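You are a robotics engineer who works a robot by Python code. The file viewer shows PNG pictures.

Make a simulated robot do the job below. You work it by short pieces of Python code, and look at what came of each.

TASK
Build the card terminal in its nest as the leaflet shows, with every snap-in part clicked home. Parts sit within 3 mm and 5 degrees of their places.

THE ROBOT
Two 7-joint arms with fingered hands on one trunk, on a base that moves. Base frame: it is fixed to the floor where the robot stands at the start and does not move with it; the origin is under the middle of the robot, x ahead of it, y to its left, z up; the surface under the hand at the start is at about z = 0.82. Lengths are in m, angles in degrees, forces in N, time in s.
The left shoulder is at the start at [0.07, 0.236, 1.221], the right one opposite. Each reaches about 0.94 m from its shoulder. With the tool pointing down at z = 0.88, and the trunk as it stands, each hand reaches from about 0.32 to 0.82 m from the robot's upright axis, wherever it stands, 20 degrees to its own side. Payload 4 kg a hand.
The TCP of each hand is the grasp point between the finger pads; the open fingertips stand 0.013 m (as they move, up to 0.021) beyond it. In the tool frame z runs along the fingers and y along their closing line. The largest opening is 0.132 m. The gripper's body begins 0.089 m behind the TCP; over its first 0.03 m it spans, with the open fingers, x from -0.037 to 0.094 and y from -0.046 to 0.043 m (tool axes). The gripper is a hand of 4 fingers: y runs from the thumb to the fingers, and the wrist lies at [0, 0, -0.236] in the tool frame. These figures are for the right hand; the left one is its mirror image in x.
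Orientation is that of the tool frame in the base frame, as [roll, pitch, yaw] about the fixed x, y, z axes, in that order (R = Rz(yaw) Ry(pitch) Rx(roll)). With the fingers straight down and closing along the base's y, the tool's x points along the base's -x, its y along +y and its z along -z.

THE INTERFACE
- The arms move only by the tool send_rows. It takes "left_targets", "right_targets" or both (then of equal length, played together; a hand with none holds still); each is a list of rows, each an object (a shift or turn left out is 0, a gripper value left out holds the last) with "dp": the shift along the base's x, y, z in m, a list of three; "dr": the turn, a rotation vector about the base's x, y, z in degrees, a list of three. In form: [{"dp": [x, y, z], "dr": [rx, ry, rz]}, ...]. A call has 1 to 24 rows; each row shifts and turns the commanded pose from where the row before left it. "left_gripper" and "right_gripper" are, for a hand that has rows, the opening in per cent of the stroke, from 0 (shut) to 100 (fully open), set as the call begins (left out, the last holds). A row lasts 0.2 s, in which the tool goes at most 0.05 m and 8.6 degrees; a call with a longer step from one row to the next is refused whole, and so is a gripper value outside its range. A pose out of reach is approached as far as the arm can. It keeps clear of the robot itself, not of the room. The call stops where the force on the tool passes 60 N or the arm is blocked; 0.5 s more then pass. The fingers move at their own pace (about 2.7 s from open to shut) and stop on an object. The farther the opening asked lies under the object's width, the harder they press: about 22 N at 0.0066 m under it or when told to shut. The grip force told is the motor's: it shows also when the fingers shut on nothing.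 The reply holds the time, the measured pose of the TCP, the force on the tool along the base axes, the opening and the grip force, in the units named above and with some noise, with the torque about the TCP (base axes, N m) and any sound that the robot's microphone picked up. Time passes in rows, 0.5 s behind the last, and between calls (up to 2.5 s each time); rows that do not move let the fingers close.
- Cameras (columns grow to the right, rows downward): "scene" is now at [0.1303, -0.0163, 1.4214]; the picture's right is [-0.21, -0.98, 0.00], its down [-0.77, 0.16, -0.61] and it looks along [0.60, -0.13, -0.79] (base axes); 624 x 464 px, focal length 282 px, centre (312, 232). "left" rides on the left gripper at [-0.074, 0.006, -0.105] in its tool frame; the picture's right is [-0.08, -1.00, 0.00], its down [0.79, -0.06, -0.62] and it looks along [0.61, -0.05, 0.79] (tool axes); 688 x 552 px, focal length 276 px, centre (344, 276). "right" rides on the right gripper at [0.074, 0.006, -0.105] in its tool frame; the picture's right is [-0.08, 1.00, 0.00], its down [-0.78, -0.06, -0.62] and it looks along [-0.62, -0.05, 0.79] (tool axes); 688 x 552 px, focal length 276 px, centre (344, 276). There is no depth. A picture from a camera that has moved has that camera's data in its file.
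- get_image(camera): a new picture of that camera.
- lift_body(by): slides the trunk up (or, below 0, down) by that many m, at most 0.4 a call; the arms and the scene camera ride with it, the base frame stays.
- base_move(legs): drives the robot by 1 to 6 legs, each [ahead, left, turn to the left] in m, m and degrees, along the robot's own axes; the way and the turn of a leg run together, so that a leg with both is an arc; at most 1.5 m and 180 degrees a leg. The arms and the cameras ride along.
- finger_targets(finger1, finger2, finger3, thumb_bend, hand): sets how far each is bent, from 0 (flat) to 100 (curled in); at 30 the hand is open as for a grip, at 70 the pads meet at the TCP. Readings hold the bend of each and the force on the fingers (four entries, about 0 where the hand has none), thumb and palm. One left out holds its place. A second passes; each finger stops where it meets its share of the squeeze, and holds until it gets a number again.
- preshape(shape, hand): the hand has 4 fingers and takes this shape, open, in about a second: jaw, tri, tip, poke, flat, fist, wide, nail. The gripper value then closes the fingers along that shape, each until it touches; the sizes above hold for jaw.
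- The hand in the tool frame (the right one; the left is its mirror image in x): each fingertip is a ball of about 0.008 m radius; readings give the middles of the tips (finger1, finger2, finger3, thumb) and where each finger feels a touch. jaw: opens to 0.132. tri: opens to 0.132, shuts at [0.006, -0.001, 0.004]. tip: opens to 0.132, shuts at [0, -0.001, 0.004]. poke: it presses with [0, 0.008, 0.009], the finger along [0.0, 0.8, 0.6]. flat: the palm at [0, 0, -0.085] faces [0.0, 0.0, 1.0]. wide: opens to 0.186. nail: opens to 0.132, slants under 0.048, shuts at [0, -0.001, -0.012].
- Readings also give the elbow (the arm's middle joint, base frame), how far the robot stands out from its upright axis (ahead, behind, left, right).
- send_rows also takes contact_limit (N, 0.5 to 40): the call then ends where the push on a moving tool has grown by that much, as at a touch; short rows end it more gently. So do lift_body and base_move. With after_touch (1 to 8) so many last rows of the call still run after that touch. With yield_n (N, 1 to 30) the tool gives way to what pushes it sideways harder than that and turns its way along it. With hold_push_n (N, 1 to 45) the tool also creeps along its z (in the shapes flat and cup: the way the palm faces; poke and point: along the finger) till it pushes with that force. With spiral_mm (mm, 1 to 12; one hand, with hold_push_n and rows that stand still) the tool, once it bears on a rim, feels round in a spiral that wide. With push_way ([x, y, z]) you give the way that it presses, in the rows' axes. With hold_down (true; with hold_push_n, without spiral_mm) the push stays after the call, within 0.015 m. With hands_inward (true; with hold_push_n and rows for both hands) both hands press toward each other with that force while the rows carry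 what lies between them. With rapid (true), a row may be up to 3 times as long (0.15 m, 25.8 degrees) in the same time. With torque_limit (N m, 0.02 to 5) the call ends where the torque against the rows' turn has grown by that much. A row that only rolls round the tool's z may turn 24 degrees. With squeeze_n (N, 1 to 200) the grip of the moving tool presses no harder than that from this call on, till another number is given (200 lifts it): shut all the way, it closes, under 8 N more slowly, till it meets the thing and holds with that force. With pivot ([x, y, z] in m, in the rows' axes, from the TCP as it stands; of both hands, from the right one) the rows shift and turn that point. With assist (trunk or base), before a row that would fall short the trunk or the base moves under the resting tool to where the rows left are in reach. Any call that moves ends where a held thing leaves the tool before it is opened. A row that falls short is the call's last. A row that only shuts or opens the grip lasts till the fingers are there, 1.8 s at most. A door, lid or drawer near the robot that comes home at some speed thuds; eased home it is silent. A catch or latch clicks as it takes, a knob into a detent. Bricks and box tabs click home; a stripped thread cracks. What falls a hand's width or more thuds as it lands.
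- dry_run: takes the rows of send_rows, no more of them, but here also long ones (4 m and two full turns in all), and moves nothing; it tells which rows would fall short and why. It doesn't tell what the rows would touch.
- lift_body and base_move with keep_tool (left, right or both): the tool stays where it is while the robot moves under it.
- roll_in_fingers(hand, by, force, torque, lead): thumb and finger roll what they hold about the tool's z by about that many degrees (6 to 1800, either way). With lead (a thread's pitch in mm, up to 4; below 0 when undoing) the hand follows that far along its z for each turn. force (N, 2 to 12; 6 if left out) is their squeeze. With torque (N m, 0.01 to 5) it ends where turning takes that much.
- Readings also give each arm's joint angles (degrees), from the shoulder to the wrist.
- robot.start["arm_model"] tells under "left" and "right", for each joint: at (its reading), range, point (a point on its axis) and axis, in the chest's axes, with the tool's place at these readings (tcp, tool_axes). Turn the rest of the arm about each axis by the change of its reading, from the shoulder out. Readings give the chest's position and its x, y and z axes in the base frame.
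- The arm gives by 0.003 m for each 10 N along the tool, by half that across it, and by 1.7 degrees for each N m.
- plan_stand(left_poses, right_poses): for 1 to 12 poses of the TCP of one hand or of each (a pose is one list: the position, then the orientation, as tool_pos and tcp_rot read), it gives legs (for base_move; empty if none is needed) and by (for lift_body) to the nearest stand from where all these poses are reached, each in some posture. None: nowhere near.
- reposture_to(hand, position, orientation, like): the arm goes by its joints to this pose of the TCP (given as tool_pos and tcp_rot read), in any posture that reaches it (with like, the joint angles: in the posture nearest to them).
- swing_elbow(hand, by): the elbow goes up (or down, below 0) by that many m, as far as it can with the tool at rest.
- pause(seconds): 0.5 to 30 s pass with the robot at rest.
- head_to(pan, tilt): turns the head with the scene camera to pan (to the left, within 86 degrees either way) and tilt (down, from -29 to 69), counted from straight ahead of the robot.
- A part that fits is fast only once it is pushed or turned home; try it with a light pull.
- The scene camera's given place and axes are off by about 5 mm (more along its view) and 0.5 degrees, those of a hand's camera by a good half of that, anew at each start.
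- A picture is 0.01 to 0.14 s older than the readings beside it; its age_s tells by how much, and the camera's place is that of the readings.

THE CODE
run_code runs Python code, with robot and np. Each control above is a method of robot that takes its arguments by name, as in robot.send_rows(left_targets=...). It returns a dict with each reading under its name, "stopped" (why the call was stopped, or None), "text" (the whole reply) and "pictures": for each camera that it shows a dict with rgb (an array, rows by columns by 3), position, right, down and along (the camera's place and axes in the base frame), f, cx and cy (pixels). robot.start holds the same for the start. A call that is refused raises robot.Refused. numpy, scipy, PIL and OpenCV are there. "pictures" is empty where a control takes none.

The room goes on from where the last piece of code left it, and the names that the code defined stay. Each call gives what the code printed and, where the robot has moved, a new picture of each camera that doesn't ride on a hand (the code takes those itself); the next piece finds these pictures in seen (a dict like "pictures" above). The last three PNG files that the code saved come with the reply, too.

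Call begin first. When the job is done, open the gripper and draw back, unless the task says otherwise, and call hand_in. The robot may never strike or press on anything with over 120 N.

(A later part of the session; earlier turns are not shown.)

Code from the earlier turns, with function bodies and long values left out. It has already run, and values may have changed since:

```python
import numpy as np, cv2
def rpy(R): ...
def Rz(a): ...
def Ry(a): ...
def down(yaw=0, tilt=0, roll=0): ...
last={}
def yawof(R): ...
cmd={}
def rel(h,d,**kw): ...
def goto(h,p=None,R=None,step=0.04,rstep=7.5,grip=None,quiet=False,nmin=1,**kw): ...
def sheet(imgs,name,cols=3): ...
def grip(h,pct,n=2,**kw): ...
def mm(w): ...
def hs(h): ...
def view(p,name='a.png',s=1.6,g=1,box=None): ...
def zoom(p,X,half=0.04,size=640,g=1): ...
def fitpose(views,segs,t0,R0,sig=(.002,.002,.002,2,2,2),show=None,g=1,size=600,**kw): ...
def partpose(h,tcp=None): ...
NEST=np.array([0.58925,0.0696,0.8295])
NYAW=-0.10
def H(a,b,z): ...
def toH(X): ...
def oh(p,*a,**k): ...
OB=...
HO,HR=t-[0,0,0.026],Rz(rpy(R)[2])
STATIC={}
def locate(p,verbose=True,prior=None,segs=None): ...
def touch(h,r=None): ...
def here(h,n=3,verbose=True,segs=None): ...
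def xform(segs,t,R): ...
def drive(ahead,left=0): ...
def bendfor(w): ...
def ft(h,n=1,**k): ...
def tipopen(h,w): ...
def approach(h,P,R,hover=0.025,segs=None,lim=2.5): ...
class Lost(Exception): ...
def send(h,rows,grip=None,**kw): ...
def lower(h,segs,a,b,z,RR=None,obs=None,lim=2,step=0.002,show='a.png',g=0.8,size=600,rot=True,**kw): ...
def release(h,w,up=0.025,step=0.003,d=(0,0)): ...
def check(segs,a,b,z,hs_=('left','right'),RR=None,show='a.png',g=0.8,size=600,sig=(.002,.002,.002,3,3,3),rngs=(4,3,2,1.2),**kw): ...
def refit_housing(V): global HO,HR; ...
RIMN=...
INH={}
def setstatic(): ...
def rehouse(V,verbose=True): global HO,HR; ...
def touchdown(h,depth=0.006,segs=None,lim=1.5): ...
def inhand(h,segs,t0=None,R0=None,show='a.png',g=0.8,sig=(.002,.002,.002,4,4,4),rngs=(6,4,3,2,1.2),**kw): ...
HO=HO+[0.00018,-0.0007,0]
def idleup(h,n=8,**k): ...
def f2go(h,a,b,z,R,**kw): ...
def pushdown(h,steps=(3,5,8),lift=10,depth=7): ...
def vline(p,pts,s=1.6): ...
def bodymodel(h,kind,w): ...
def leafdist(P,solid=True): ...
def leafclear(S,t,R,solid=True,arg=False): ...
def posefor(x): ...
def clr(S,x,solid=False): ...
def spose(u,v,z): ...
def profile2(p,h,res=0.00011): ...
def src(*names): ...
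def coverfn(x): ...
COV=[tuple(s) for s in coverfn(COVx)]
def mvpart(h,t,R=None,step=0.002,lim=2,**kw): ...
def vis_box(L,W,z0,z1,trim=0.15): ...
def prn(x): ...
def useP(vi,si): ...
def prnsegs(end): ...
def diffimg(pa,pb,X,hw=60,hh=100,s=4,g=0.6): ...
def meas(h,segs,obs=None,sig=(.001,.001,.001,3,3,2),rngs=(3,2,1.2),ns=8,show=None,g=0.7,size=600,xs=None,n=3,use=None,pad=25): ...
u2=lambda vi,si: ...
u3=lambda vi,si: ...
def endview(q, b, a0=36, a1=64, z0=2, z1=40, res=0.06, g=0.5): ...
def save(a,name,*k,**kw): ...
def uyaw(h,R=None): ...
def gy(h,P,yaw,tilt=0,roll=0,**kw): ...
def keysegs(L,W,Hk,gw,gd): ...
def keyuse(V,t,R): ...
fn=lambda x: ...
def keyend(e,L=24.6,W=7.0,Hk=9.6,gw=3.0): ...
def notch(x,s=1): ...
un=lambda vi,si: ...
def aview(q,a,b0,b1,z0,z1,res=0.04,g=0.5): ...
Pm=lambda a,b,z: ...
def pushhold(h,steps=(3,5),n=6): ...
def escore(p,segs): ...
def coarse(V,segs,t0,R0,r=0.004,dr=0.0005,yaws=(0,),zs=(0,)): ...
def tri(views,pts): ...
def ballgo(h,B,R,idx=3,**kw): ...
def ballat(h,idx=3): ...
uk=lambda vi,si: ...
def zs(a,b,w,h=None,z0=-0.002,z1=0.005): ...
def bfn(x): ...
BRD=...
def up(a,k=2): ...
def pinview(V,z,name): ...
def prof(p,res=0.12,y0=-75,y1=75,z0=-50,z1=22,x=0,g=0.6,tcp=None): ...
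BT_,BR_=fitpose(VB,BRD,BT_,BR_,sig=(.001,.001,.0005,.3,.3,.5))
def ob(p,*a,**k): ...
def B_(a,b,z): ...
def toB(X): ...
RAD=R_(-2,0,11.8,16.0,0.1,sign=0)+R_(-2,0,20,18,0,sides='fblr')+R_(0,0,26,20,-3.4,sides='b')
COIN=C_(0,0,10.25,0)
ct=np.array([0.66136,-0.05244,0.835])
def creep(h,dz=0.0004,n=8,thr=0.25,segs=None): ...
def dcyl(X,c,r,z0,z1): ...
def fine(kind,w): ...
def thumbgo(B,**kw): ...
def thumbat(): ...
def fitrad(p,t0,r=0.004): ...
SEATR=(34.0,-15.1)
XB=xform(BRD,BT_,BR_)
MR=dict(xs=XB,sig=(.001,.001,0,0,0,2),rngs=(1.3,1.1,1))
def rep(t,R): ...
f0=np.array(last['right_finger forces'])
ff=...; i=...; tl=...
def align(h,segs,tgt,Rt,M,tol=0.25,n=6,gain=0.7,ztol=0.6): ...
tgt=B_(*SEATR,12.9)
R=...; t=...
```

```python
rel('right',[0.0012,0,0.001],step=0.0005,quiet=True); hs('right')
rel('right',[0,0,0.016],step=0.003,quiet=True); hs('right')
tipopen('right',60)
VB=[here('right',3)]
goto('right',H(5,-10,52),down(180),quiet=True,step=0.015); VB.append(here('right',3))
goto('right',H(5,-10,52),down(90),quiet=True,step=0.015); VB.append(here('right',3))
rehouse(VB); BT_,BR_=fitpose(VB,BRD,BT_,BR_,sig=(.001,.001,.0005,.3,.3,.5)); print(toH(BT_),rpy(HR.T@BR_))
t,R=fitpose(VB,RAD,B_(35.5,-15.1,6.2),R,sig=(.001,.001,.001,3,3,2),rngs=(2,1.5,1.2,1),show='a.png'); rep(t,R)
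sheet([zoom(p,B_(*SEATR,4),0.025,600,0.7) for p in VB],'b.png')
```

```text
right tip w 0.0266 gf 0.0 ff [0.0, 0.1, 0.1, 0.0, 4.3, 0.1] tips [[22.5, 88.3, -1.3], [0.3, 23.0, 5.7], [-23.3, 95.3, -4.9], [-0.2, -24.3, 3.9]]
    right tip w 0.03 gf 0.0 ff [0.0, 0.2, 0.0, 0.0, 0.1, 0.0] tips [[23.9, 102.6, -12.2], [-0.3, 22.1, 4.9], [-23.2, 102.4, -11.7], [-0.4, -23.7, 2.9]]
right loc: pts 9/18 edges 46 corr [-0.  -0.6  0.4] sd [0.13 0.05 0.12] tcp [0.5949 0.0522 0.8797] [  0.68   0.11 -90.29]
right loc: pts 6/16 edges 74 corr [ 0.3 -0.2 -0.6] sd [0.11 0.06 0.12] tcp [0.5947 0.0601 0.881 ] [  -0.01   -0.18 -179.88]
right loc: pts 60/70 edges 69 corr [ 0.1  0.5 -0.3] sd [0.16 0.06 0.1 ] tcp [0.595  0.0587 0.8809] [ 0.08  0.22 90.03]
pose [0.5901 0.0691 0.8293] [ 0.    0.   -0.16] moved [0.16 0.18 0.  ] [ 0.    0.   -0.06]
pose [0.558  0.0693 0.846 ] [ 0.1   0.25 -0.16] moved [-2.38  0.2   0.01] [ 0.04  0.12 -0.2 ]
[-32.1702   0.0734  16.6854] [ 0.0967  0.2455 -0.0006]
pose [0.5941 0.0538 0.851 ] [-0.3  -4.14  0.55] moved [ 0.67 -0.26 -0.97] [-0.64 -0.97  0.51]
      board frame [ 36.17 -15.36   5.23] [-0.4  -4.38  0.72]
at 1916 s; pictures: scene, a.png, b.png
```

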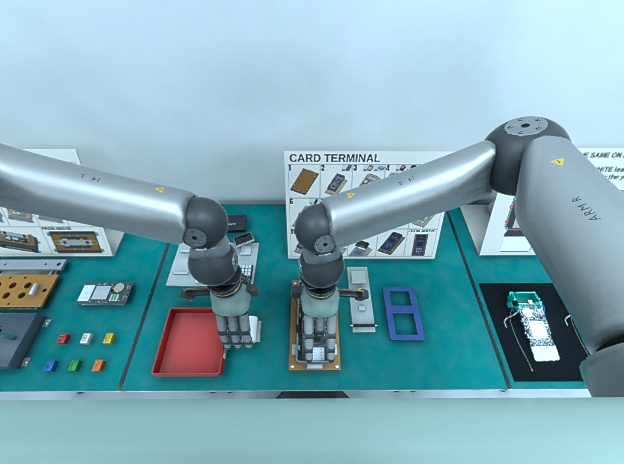

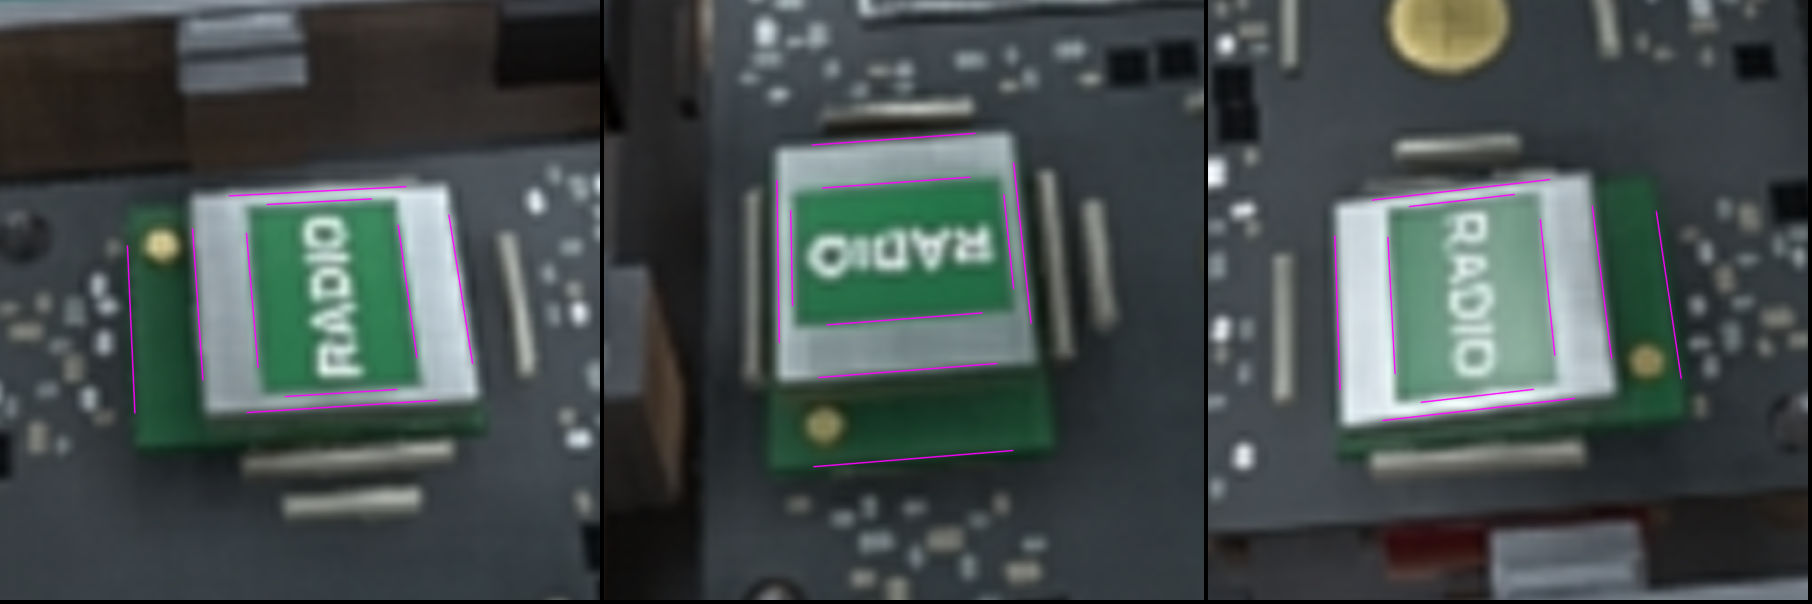

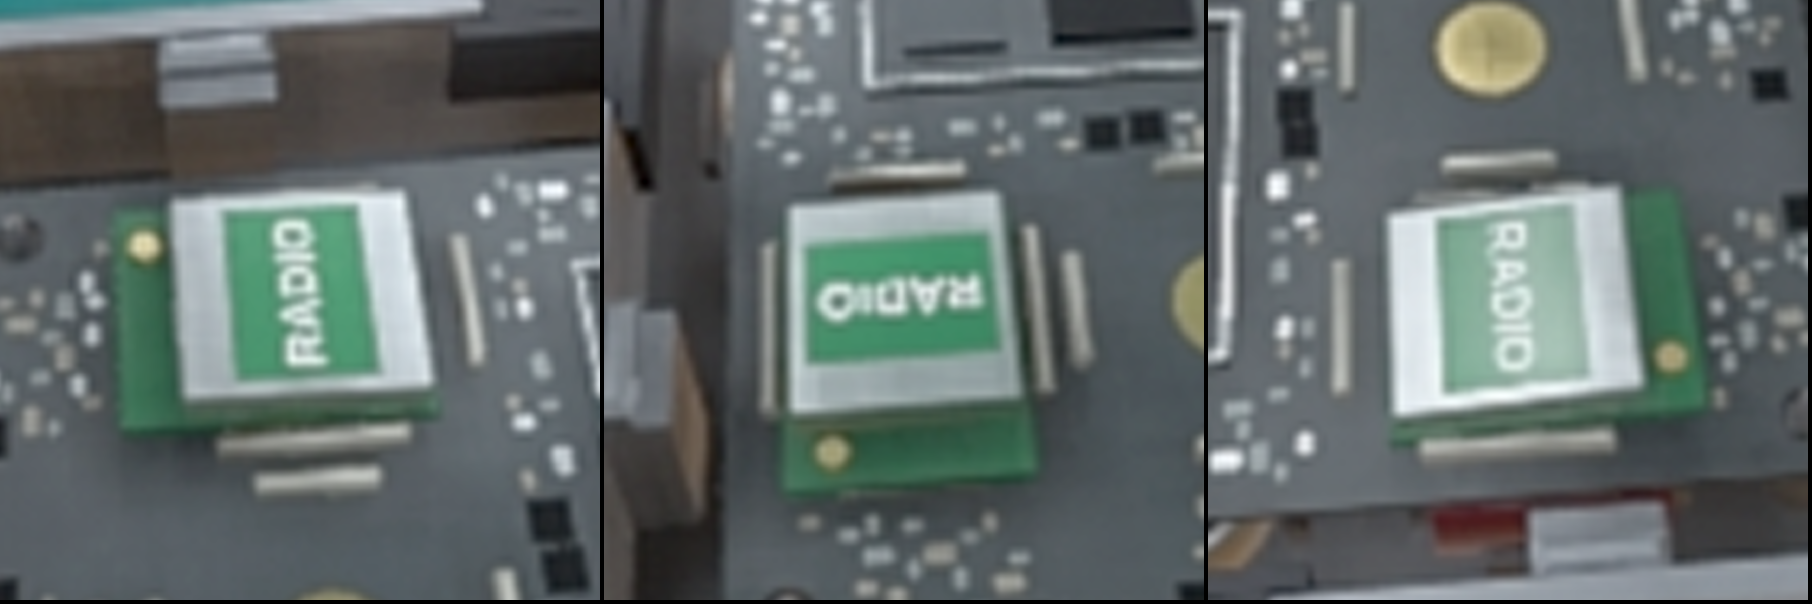

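```python
goto('right',H(-55,-10,52),down(90),quiet=True,step=0.015); p=here('right',4)
ims=[]
for q in (VB[0],VB[1],VB[2]):
    for b in (24.8,-24.8): ims.append(oh(q,18,40,b-10,b+10,16.7,res=0.065,g=0.6))
for q in (VB[0],p):
    for b in (24.8,-24.8): ims.append(oh(q,-100,-78,b-10,b+10,16.7,res=0.065,g=0.6))
sheet(ims,'a.png',6); view(p,'b.png',1.8,0.7)
```

```text
right loc: pts 11/17 edges 59 corr [ 0.1  0.7 -0.3] sd [0.13 0.08 0.15] tcp [0.5358 0.0587 0.8814] [-0.3  -0.19 89.97]
at 1918 s; pictures: scene, a.png, b.png
```

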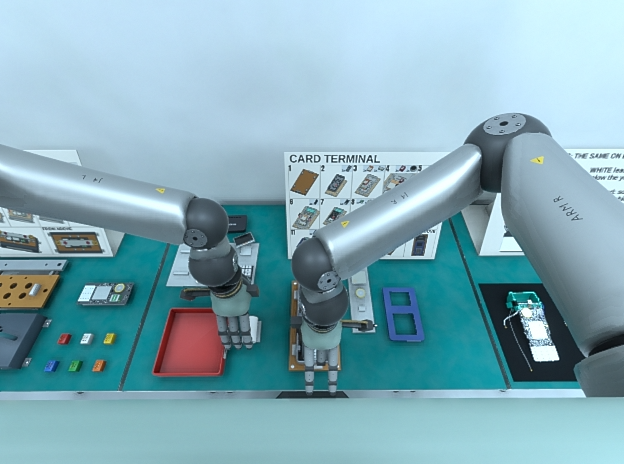

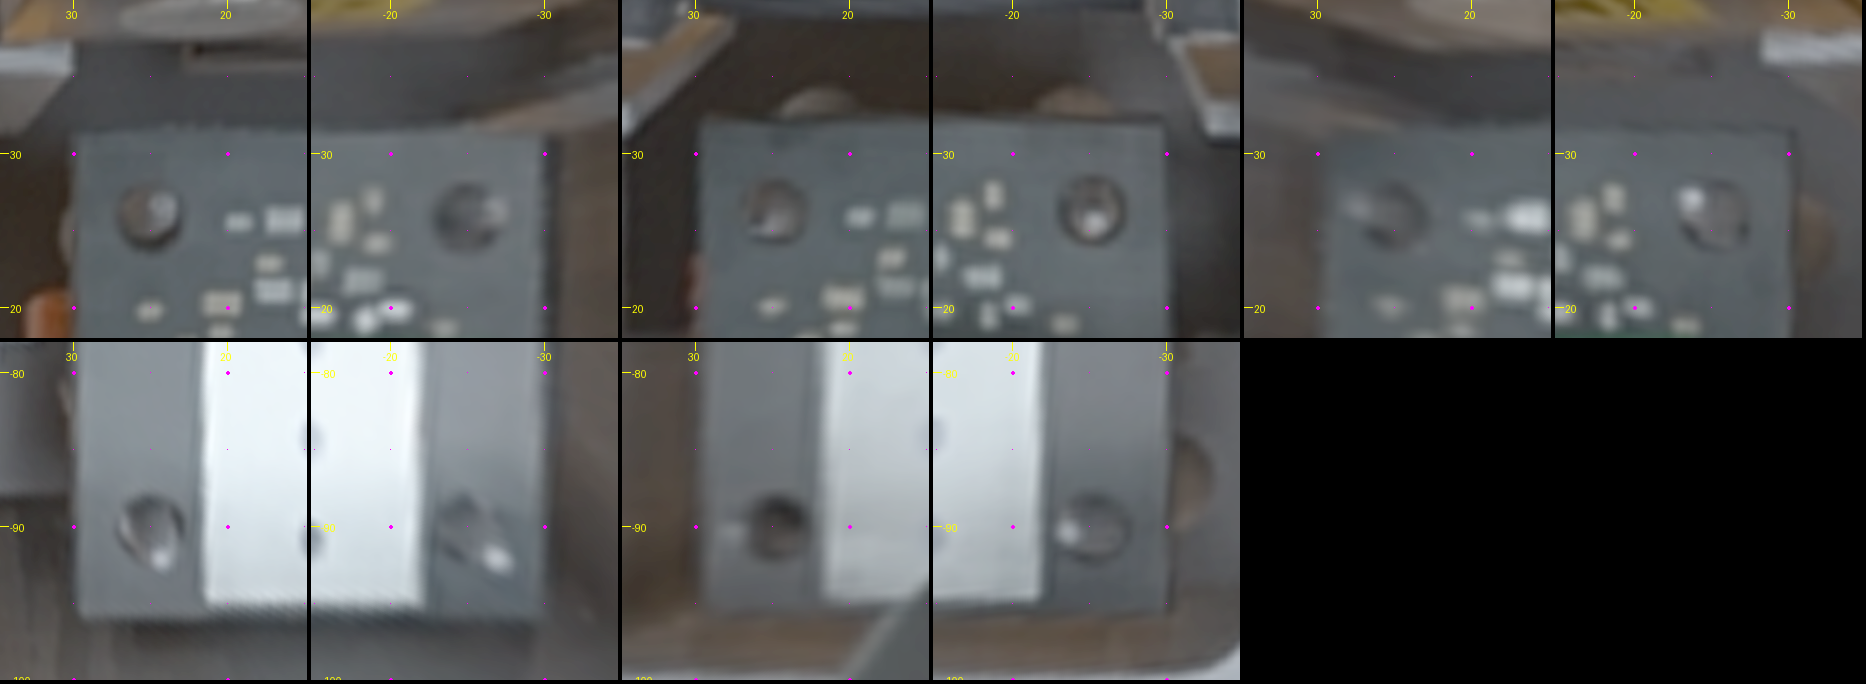

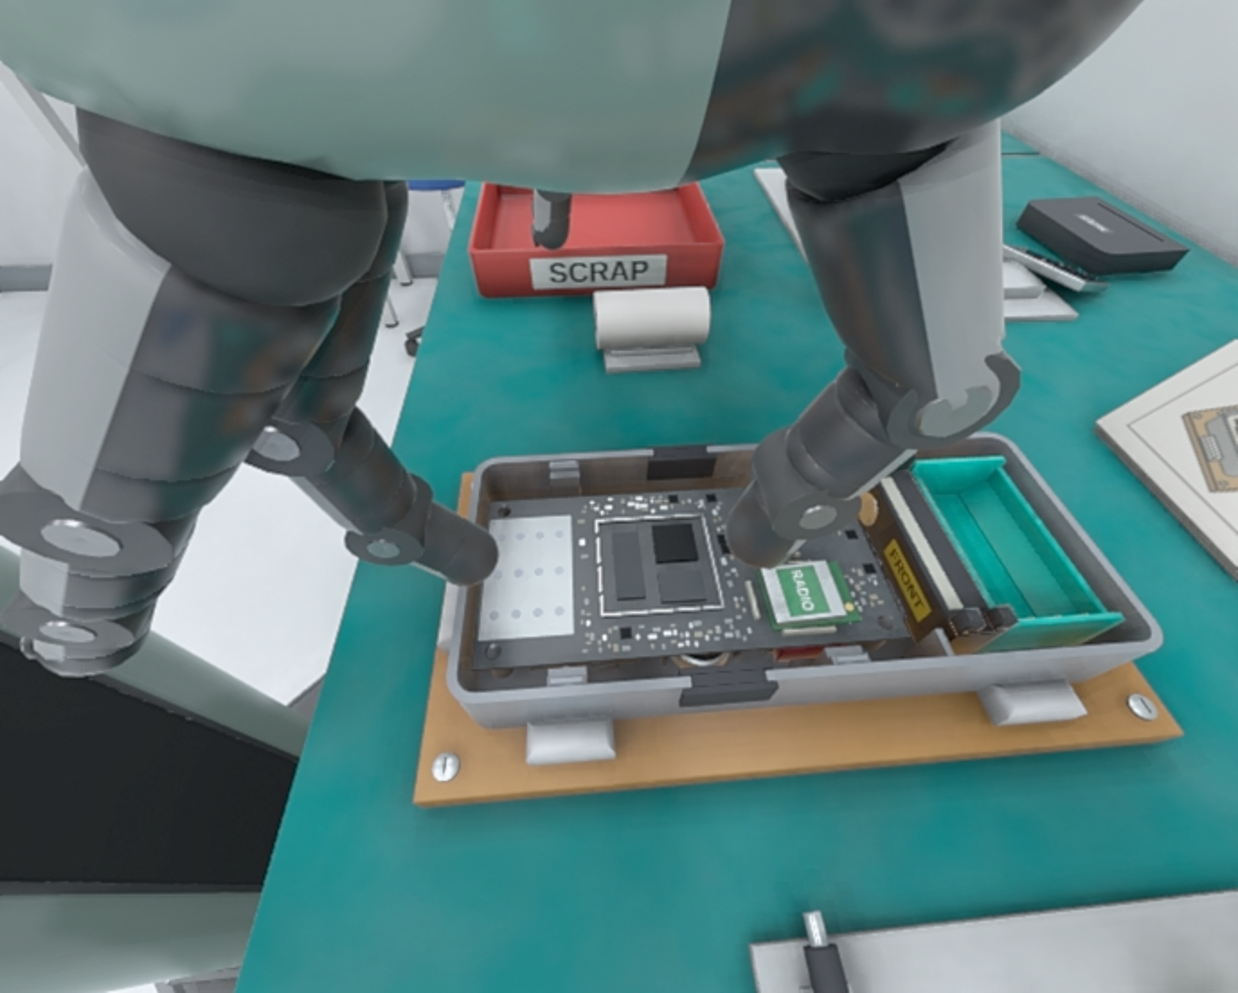

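```python
print(NEST if not isinstance(NEST,list) else len(NEST), NYAW); S=np.array([s[:2] for s in STATIC['nest']]); print(S.reshape(-1,3).min(0),S.reshape(-1,3).max(0),len(S))
VA=VB+[p]
for k in list(STATIC):
    if k!='nest': del STATIC[k]
for q in VA: locate(q)
if 'pads' in INH: del INH['pads']
segs=RIMN+[s for v in INH.values() for s in v]
t,R=coarse(VA,segs,HO,HR,r=0.004); print(t-HO)
t,R=fitpose(VA,segs,t,R,sig=(.001,.001,.001,.5,.5,.5),rngs=(2,1.5,1.2),show='a.png',size=620)
tb,Rb=fitpose(VA,BRD,BT_,BR_,sig=(.001,.001,.0005,.3,.3,.5)); print((tb-t)*1e3)
```

```text
[0.5893 0.0696 0.8295] -0.1
[0.4778 0.0101 0.8291] [0.7007 0.1288 0.8291] 4
right loc: pts 8/18 edges 26 corr [-0.3 -0.3  0.2] sd [0.15 0.08 0.14] tcp [0.5947 0.0524 0.8795] [  0.71   0.07 -90.3 ]
right loc: pts 6/16 edges 27 corr [ 0.4 -0.  -0.6] sd [0.27 0.1  0.17] tcp [0.5948 0.0602 0.881 ] [   0.     -0.19 -179.89]
right loc: pts 59/70 edges 23 corr [ 0.2  0.5 -0.2] sd [0.17 0.08 0.11] tcp [0.595  0.0587 0.881 ] [ 0.1   0.21 90.03]
right loc: pts 10/17 edges 21 corr [ 0.1  0.7 -0.4] sd [0.15 0.11 0.2 ] tcp [0.5357 0.0587 0.8813] [-0.31 -0.2  89.97]
[-0.0015  0.      0.    ]
pose [0.5885 0.0692 0.8292] [ 0.09  0.15 -0.14] moved [-0.13  0.03 -0.07] [0.09 0.15 0.03]
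pose [0.5579 0.0693 0.8459] [-0.08  0.23 -0.09] moved [-0.08  0.03 -0.13] [-0.18 -0.02  0.08]
[-30.6249   0.1692  16.627 ]
at 1918 s; pictures: a.png
```

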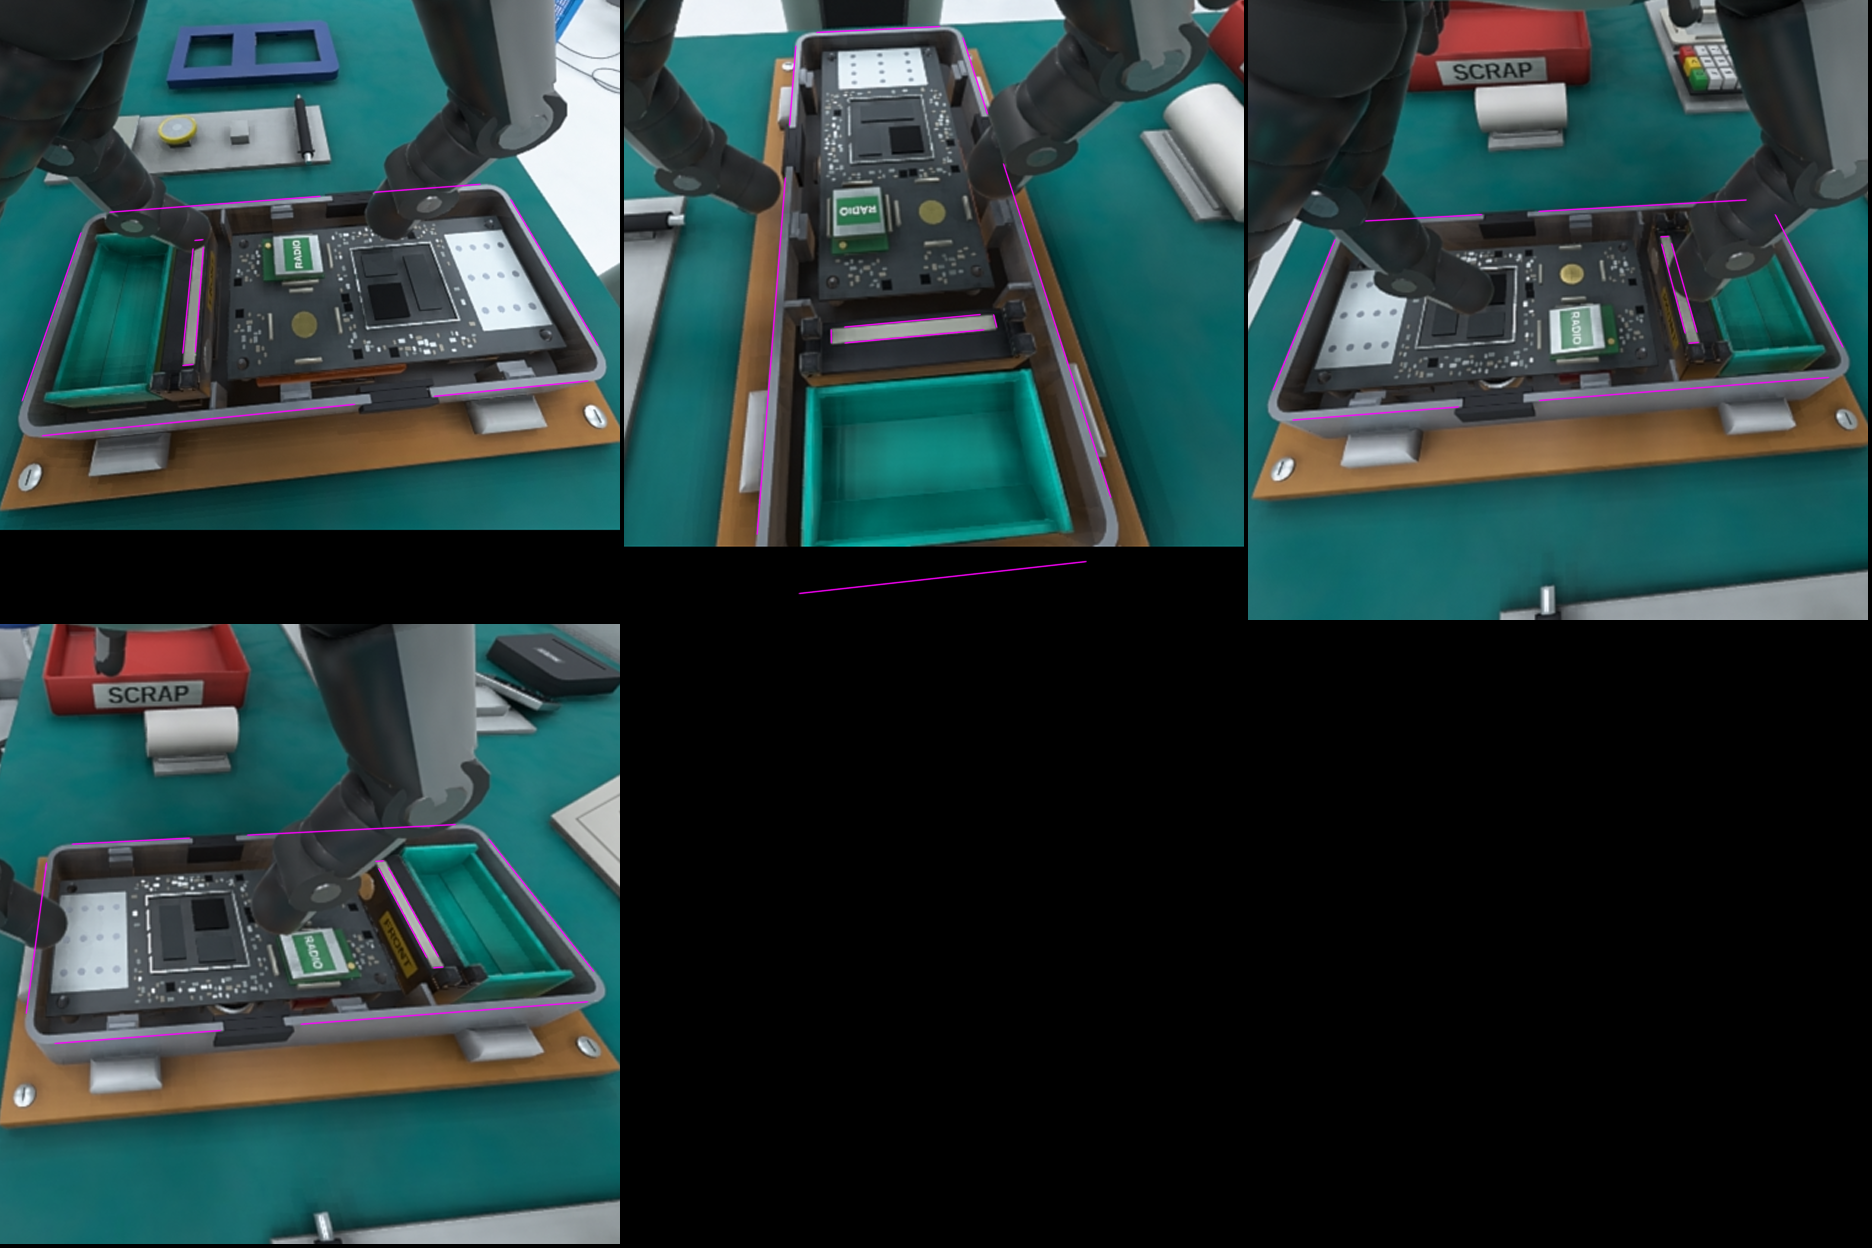

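```python
def rehouse2(V,board=True):
    global HO,HR,BT_,BR_,XB
    for k in list(STATIC):
        if k!='nest': del STATIC[k]
    for q in V: locate(q,False)
    segs=RIMN+[s for v in INH.values() for s in v]
    t,R=coarse(V,segs,np.array([0.5893,0.0694,0.8293]),HR,r=0.0015)
    t,R=fitpose(V,segs,t,R,sig=(.0007,.0007,0,0,0,0.3),rngs=(1.5,1.2,1))
    HO,HR=t,Rz(rpy(R)[2]); setstatic()
    for q in V:
        locate(q,False); cmd[q['cam']]=(q['true'][0].copy(),q['true'][1].copy())
    if board:
        t,R=coarse(V,BRD,H(-29.8,0,16.7),HR,r=0.001); BT_,BR_=fitpose(V,BRD,t,R,sig=(.001,.001,0,0,0,.5),rngs=(1.5,1.2,1)); XB=xform(BRD,BT_,BR_); print('board in H',toH(BT_).round(2))
rehouse2(VA)
t,R=fitpose(VB,RAD,B_(36.2,-15.3,5.3),BR_@Ry(-4.3),sig=(.001,.001,.001,3,3,2),rngs=(2,1.5,1.2,1)); rep(t,R)
Rn=HR@down(90,0,1)
thumbgo(B_(47,-15.2,30),step=0.01); here('right',2,False,XB); thumbgo(B_(47,-15.2,18),step=0.003,contact_limit=1.5); p=here('right',3,False,XB); print(toB(thumbat()))
thumbgo(B_(47,-15.2,16.8),step=0.001,contact_limit=1.5); p=here('right',3,False,XB); print(toB(thumbat()))
p=creep('right',dz=0.0003,thr=0.4,n=10,segs=XB); print(toB(thumbat())); save(zoom(p,B_(*SEATR,4),0.03,700,0.7),'a.png')
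```

```text
pose [0.5884 0.0691 0.8293] [ 0.    0.   -0.16] moved [ 0.13 -0.27  0.  ] [0. 0. 0.]
pose [0.5579 0.0693 0.846 ] [ 0.    0.   -0.15] moved [0.27 0.07 0.  ] [0.   0.   0.01]
board in H [-30.53   0.07  16.7 ]
pose [0.594  0.0538 0.8512] [-0.6  -4.5   0.56] moved [-0.03 -0.07 -0.07] [-0.6  -0.2   0.66]
      board frame [ 36.17 -15.37   5.23] [-0.6  -4.5   0.71]
[ 47.346  -15.0217  17.8591]
[ 47.2697 -15.0667  17.1402]
    right tip w 0.0605 gf 0.0 ff [0.0, 0.0, 0.0, 0.0, 1.8, 0.0] tips [[23.9, 102.6, -12.2], [-0.1, 38.5, 4.7], [-23.2, 102.4, -11.7], [-0.1, -39.7, 3.9]]
    ['right_mean force: [-0.05, 0.34, 1.15]', 'right_touch: [-, -, -, [-0.0001, -0.0398, 0.012]]']
[ 48.1318 -15.0189  15.5028]
at 1923 s; pictures: scene, a.png
```

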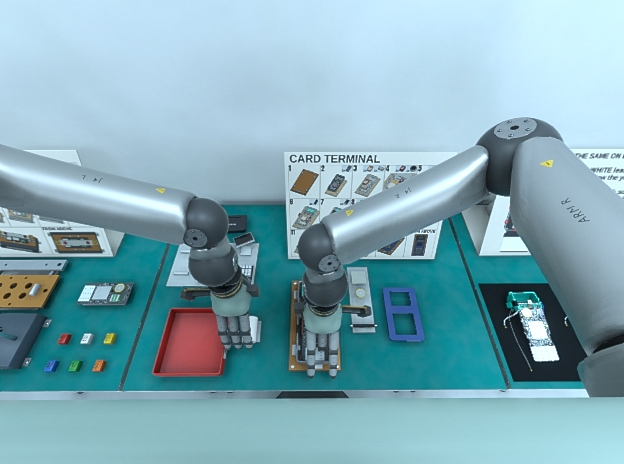

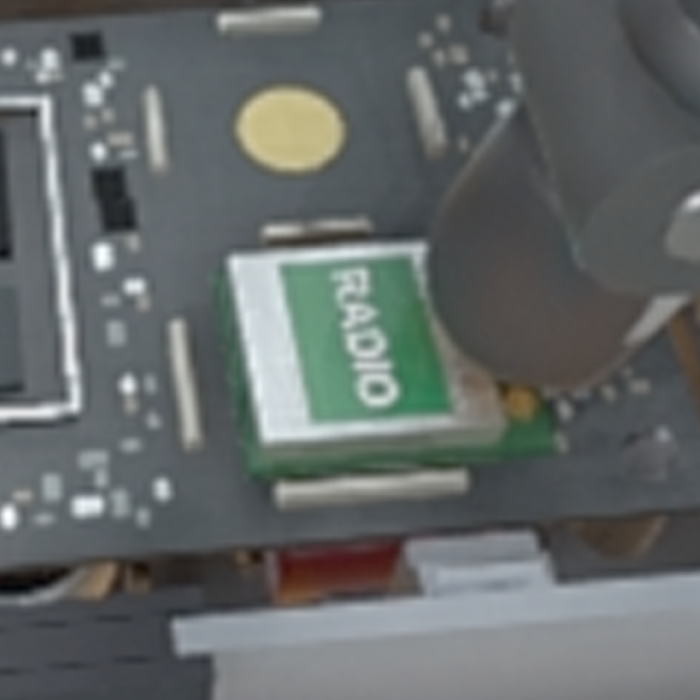

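```python
r=rel('right',HR@np.array([-0.0026,0,0]),step=0.0005,quiet=True); hs('right'); touch('right',r)
p=here('right',3,False,XB); print(toB(thumbat())); save(zoom(p,B_(*SEATR,4),0.03,700,0.7),'a.png')
t,R=coarse([p],RAD,B_(*SEATR,4.6),BR_,r=0.003); t,R=fitpose([p],RAD,t,R,sig=(.001,.001,.0005,3,3,2),rngs=(1.5,1.2,1),show='b.png'); rep(t,R)
```

```text
right tip w 0.0605 gf 0.1 ff [0.0, 0.0, 0.1, 0.0, 1.2, 0.1] tips [[23.9, 102.6, -12.2], [-0.1, 38.5, 4.7], [-23.2, 102.4, -11.7], [-0.1, -39.8, 2.6]]
    ['right_touch: [-, -, -, [-0.0001, -0.0403, 0.0117]]']
[ 46.3874 -15.7365  15.379 ]
pose [0.59   0.0543 0.8498] [-0.58 -4.74  0.33] moved [ 0.11  0.17 -0.81] [-0.57 -4.74  0.45]
      board frame [ 32.11 -14.93   3.79] [-0.58 -4.74  0.47]
at 1925 s; pictures: scene, a.png, b.png
```

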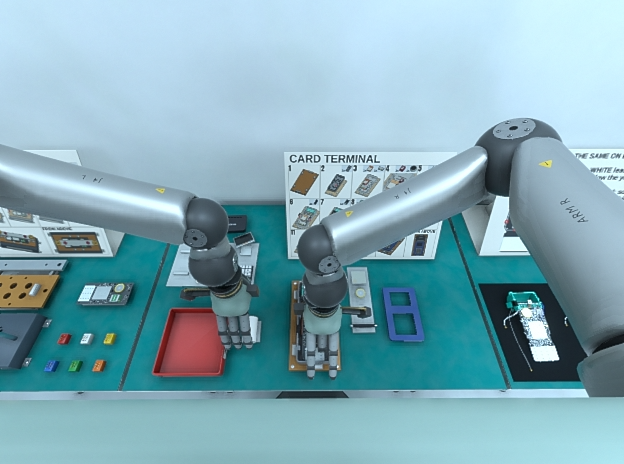

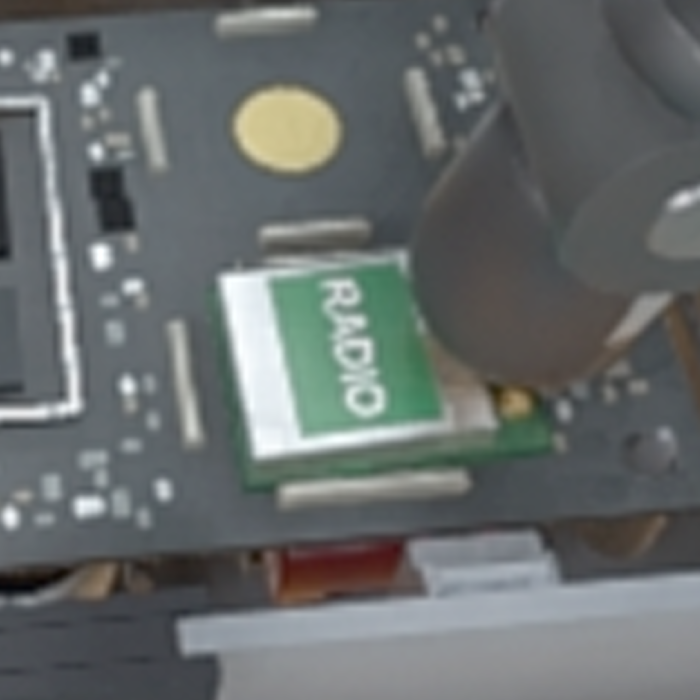

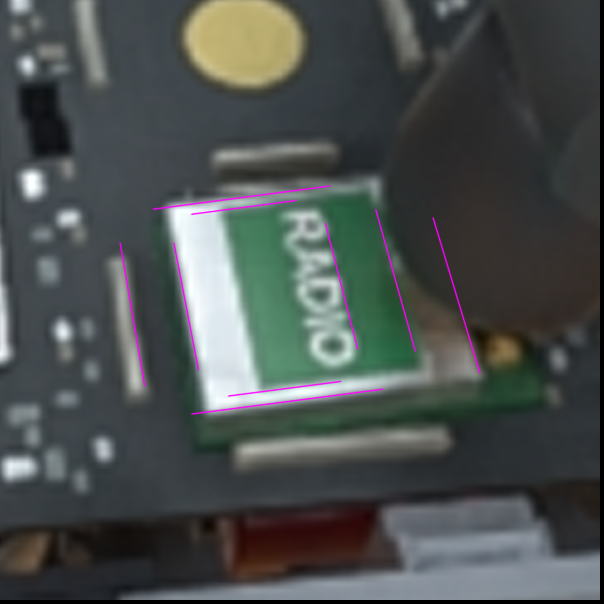

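```python
def fr(p,a):
    t,R=coarse([p],RAD,B_(a,-15.2,5.2),BR_@Ry(-3),r=0.0015); t,R=fitpose([p],RAD,t,R,sig=(.001,.001,.0005,3,3,2),rngs=(1.5,1.2,1),show='b.png'); rep(t,R); return t,R
t,R=fr(p,35.6); ims=[]
for k in range(3):
    r=rel('right',HR@np.array([-0.0015,0.0002,-0.0001]),step=0.0005,quiet=True); touch('right',r)
    p=here('right',3,False,XB); print(toB(thumbat()),last['right_finger forces']); ims.append(zoom(p,B_(*SEATR,4),0.03,600,0.7))
    t,R=fr(p,toB(t)[0]-0.7)
    if last['right_finger forces'][4]<0.3 or rpy(BR_.T@R)[1]>-1.5: break
sheet(ims,'a.png')
```

```text
pose [0.5939 0.0539 0.8509] [-1.06 -5.39  0.26] moved [-0.04 -0.1  -0.29] [-1.05 -2.39  0.33]
      board frame [ 36.06 -15.3    4.91] [-1.06 -5.39  0.41]
    ['right_touch: [-, -, -, [-0.0005, -0.0407, 0.0135]]']
[ 44.39   -15.331   16.2269] [0.0, 0.0, 0.0, 0.0, 0.3, 0.1]
pose [0.5924 0.0535 0.8509] [-1.51 -3.15 -0.09] moved [ 0.21  0.04 -0.35] [-1.51 -0.14 -0.02]
      board frame [ 34.57 -15.66   4.85] [-1.51 -3.15  0.06]
    []
[ 42.2853 -15.2378  16.4761] [0.0, 0.0, 0.0, 0.1, 0.0, 0.0]
pose [0.5918 0.053  0.8511] [-1.1  -1.15 -0.72] moved [ 0.07  0.   -0.07] [-1.08  1.86 -0.61]
      board frame [ 33.95 -16.2    5.13] [-1.1  -1.15 -0.57]
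at 1928 s; pictures: scene, b.png, a.png
```

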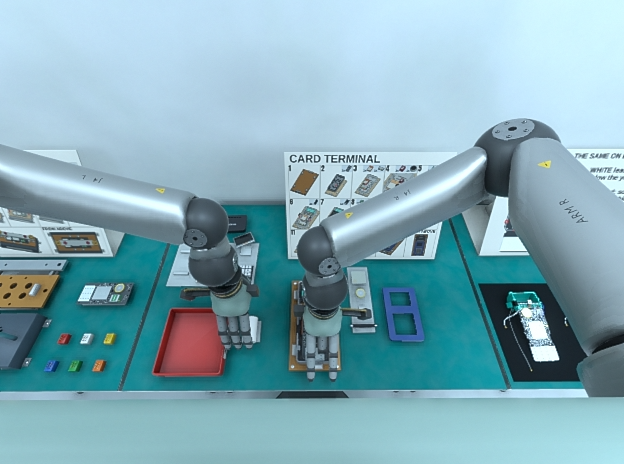

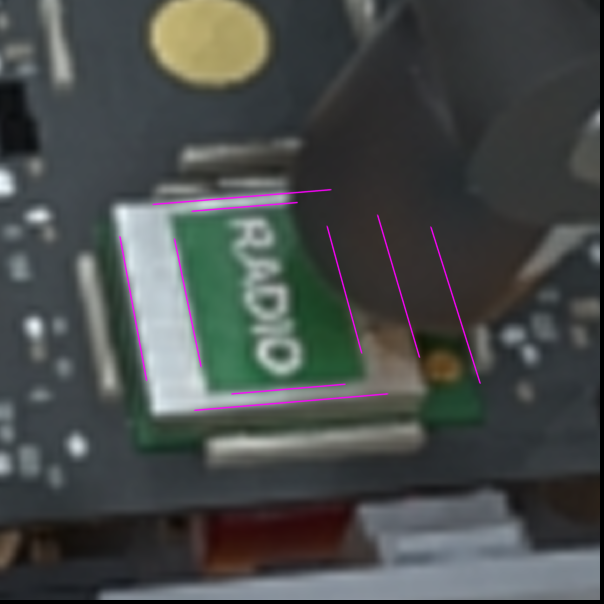

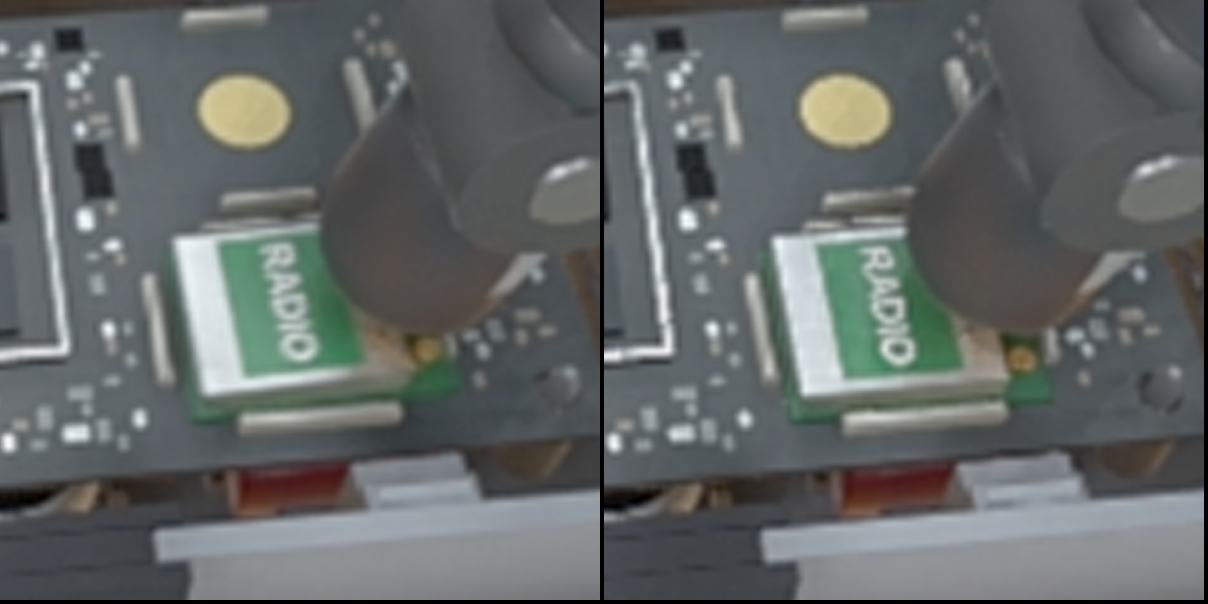

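```python
thumbgo(B_(42,-15.2,20),step=0.002); thumbgo(B_(30.5,-15.2,20),step=0.004); p=here('right',2,False,XB); print(toB(thumbat()))
r=thumbgo(B_(30.5,-15.2,13),step=0.0007,contact_limit=1.5); touch('right',r); p=here('right',2,False,XB); print(toB(thumbat()))
if 'heard' not in r['text']: print(pushhold('right',(3,6,10)))
hs('right')
rel('right',[0,0,0.012],step=0.003,quiet=True); rel('right',[0.025,0,0.012],step=0.01,quiet=True)
p=here('right',3,False,XB); t,R=fitpose([p,here('left',3,False,XB)],RAD,B_(*SEATR,4.4),BR_,sig=(.001,.001,.001,2,2,2),rngs=(1.5,1.2,1),show='a.png'); rep(t,R)
```

```text
[ 30.7371 -14.9257  19.4714]
   >> heard: snap | stopped in row 8 (right hand): the force on the tool changed by as much as was asked; the commanded pose now lies on the row's line, as far along as the tool got
    ['right_touch: [-, -, -, [-0.0005, -0.0445, 0.0141]]']
[ 29.902  -15.0242  14.7648]
    right tip w 0.0597 gf 0.0 ff [0.0, 0.0, 0.0, 0.0, 2.3, 0.0] tips [[23.9, 102.6, -12.2], [-0.1, 38.5, 4.7], [-23.2, 102.4, -11.7], [0.4, -39.2, 4.3]]
pose [0.5921 0.0533 0.8508] [-1.54 -2.64 -0.7 ] moved [ 0.22 -0.81  0.38] [-1.56 -2.63 -0.58]
      board frame [ 34.22 -15.91   4.78] [-1.54 -2.64 -0.55]
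at 1936 s; pictures: scene, a.png
```

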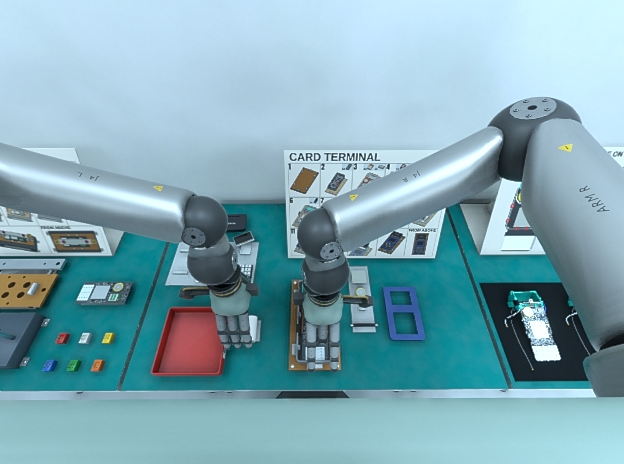

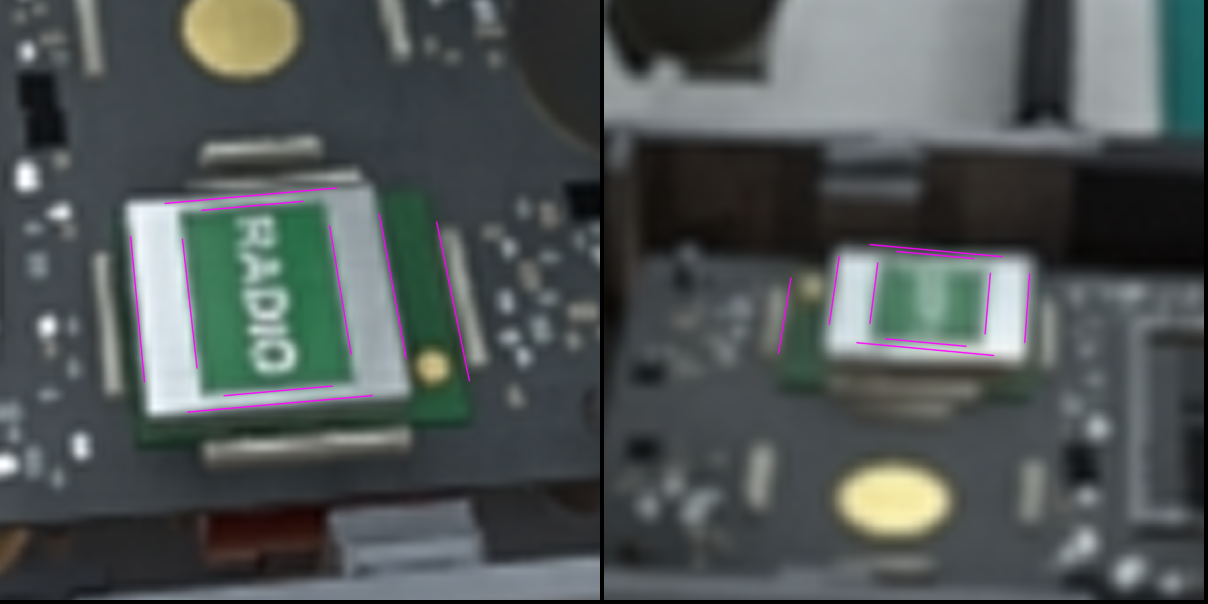

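```python
OB['radio']=(-9.5,17.5,-25.2,-5,16,21.5)
def aligntcp(h,P,R,segs=None,tol=0.4,n=8,gain=0.65,ztol=0.5,lim=None):
    p=here(h,2,False,segs)
    for k in range(n):
        e=(np.array(P)-p['true'][0])*1e3
        if np.abs(e[:2]).max()<tol and abs(e[2])<ztol: break
        goto(h,cmd[h][0]+gain*e/1000,R if k==0 else None,quiet=True,step=0.0006); p=here(h,2,False,segs)
    print('aligned err',((p['true'][0]-P)*1e3).round(2),'after',k,yawof(p['true'][1]).round(2)); return p
goto('right',[0.64,-0.02,0.895],down(135),quiet=True,step=0.02)
Rn=down(180,0,0.6)
goto('right',[0.6614,-0.0524,0.875],Rn,quiet=True,step=0.015); tipopen('right',33); hs('right')
XS=COV
p=here('right',3,False,XS); t,R=fitpose([p],COIN,ct,np.eye(3),sig=(.001,.001,0,0,0,0),rngs=(1.5,1.2,1))
XS=COV+xform(COIN,ct,np.eye(3))
PG=np.array([ct[0],ct[1],0.8388])
p,ok=approach('right',PG+[0,0,0.0015],Rn,hover=0.014,segs=XS,lim=1.5)
p=aligntcp('right',PG+[0,0,0.0012],Rn,XS,tol=0.4); hs('right'); view(p,'a.png',1.8,0.7); save(zoom(p,ct,0.03),'b.png')
```

```text
right tip w 0.0329 gf 0.1 ff [0.0, 0.0, 0.1, 0.0, 0.1, 0.0] tips [[23.2, 101.9, -11.9], [-0.1, 25.9, 4.3], [-22.8, 100.6, -9.2], [0.1, -27.0, 4.4]]
pose [ 0.6616 -0.053   0.835 ] [0. 0. 0.] moved [ 0.24 -0.59  0.  ] [0. 0. 0.]
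right loc: pts 0/4 edges 117 corr [-0.5  0.1 -0.4] sd [0.09 0.07 0.13] tcp [ 0.6605 -0.0526  0.8517] [   0.58    0.23 -179.63]
approach ok True err [1.01 1.08 1.12] sd [0.09 0.07 0.12]
    right tip w 0.0329 gf 0.2 ff [0.1, 0.1, 0.0, 0.0, 0.0, 0.0] tips [[23.7, 103.2, -12.8], [-0.1, 25.9, 4.3], [-22.8, 100.6, -9.2], [0.1, -27.0, 4.4]]
aligned err [ 0.04  0.23 -0.15] after 4 [   0.67    0.21 -179.61]
    right tip w 0.0329 gf 0.1 ff [0.0, 0.1, 0.0, 0.0, 0.0, 0.1] tips [[23.7, 103.2, -12.8], [-0.1, 25.9, 4.3], [-22.8, 100.6, -9.2], [0.1, -27.0, 4.4]]
at 1954 s; pictures: scene, a.png, b.png
```

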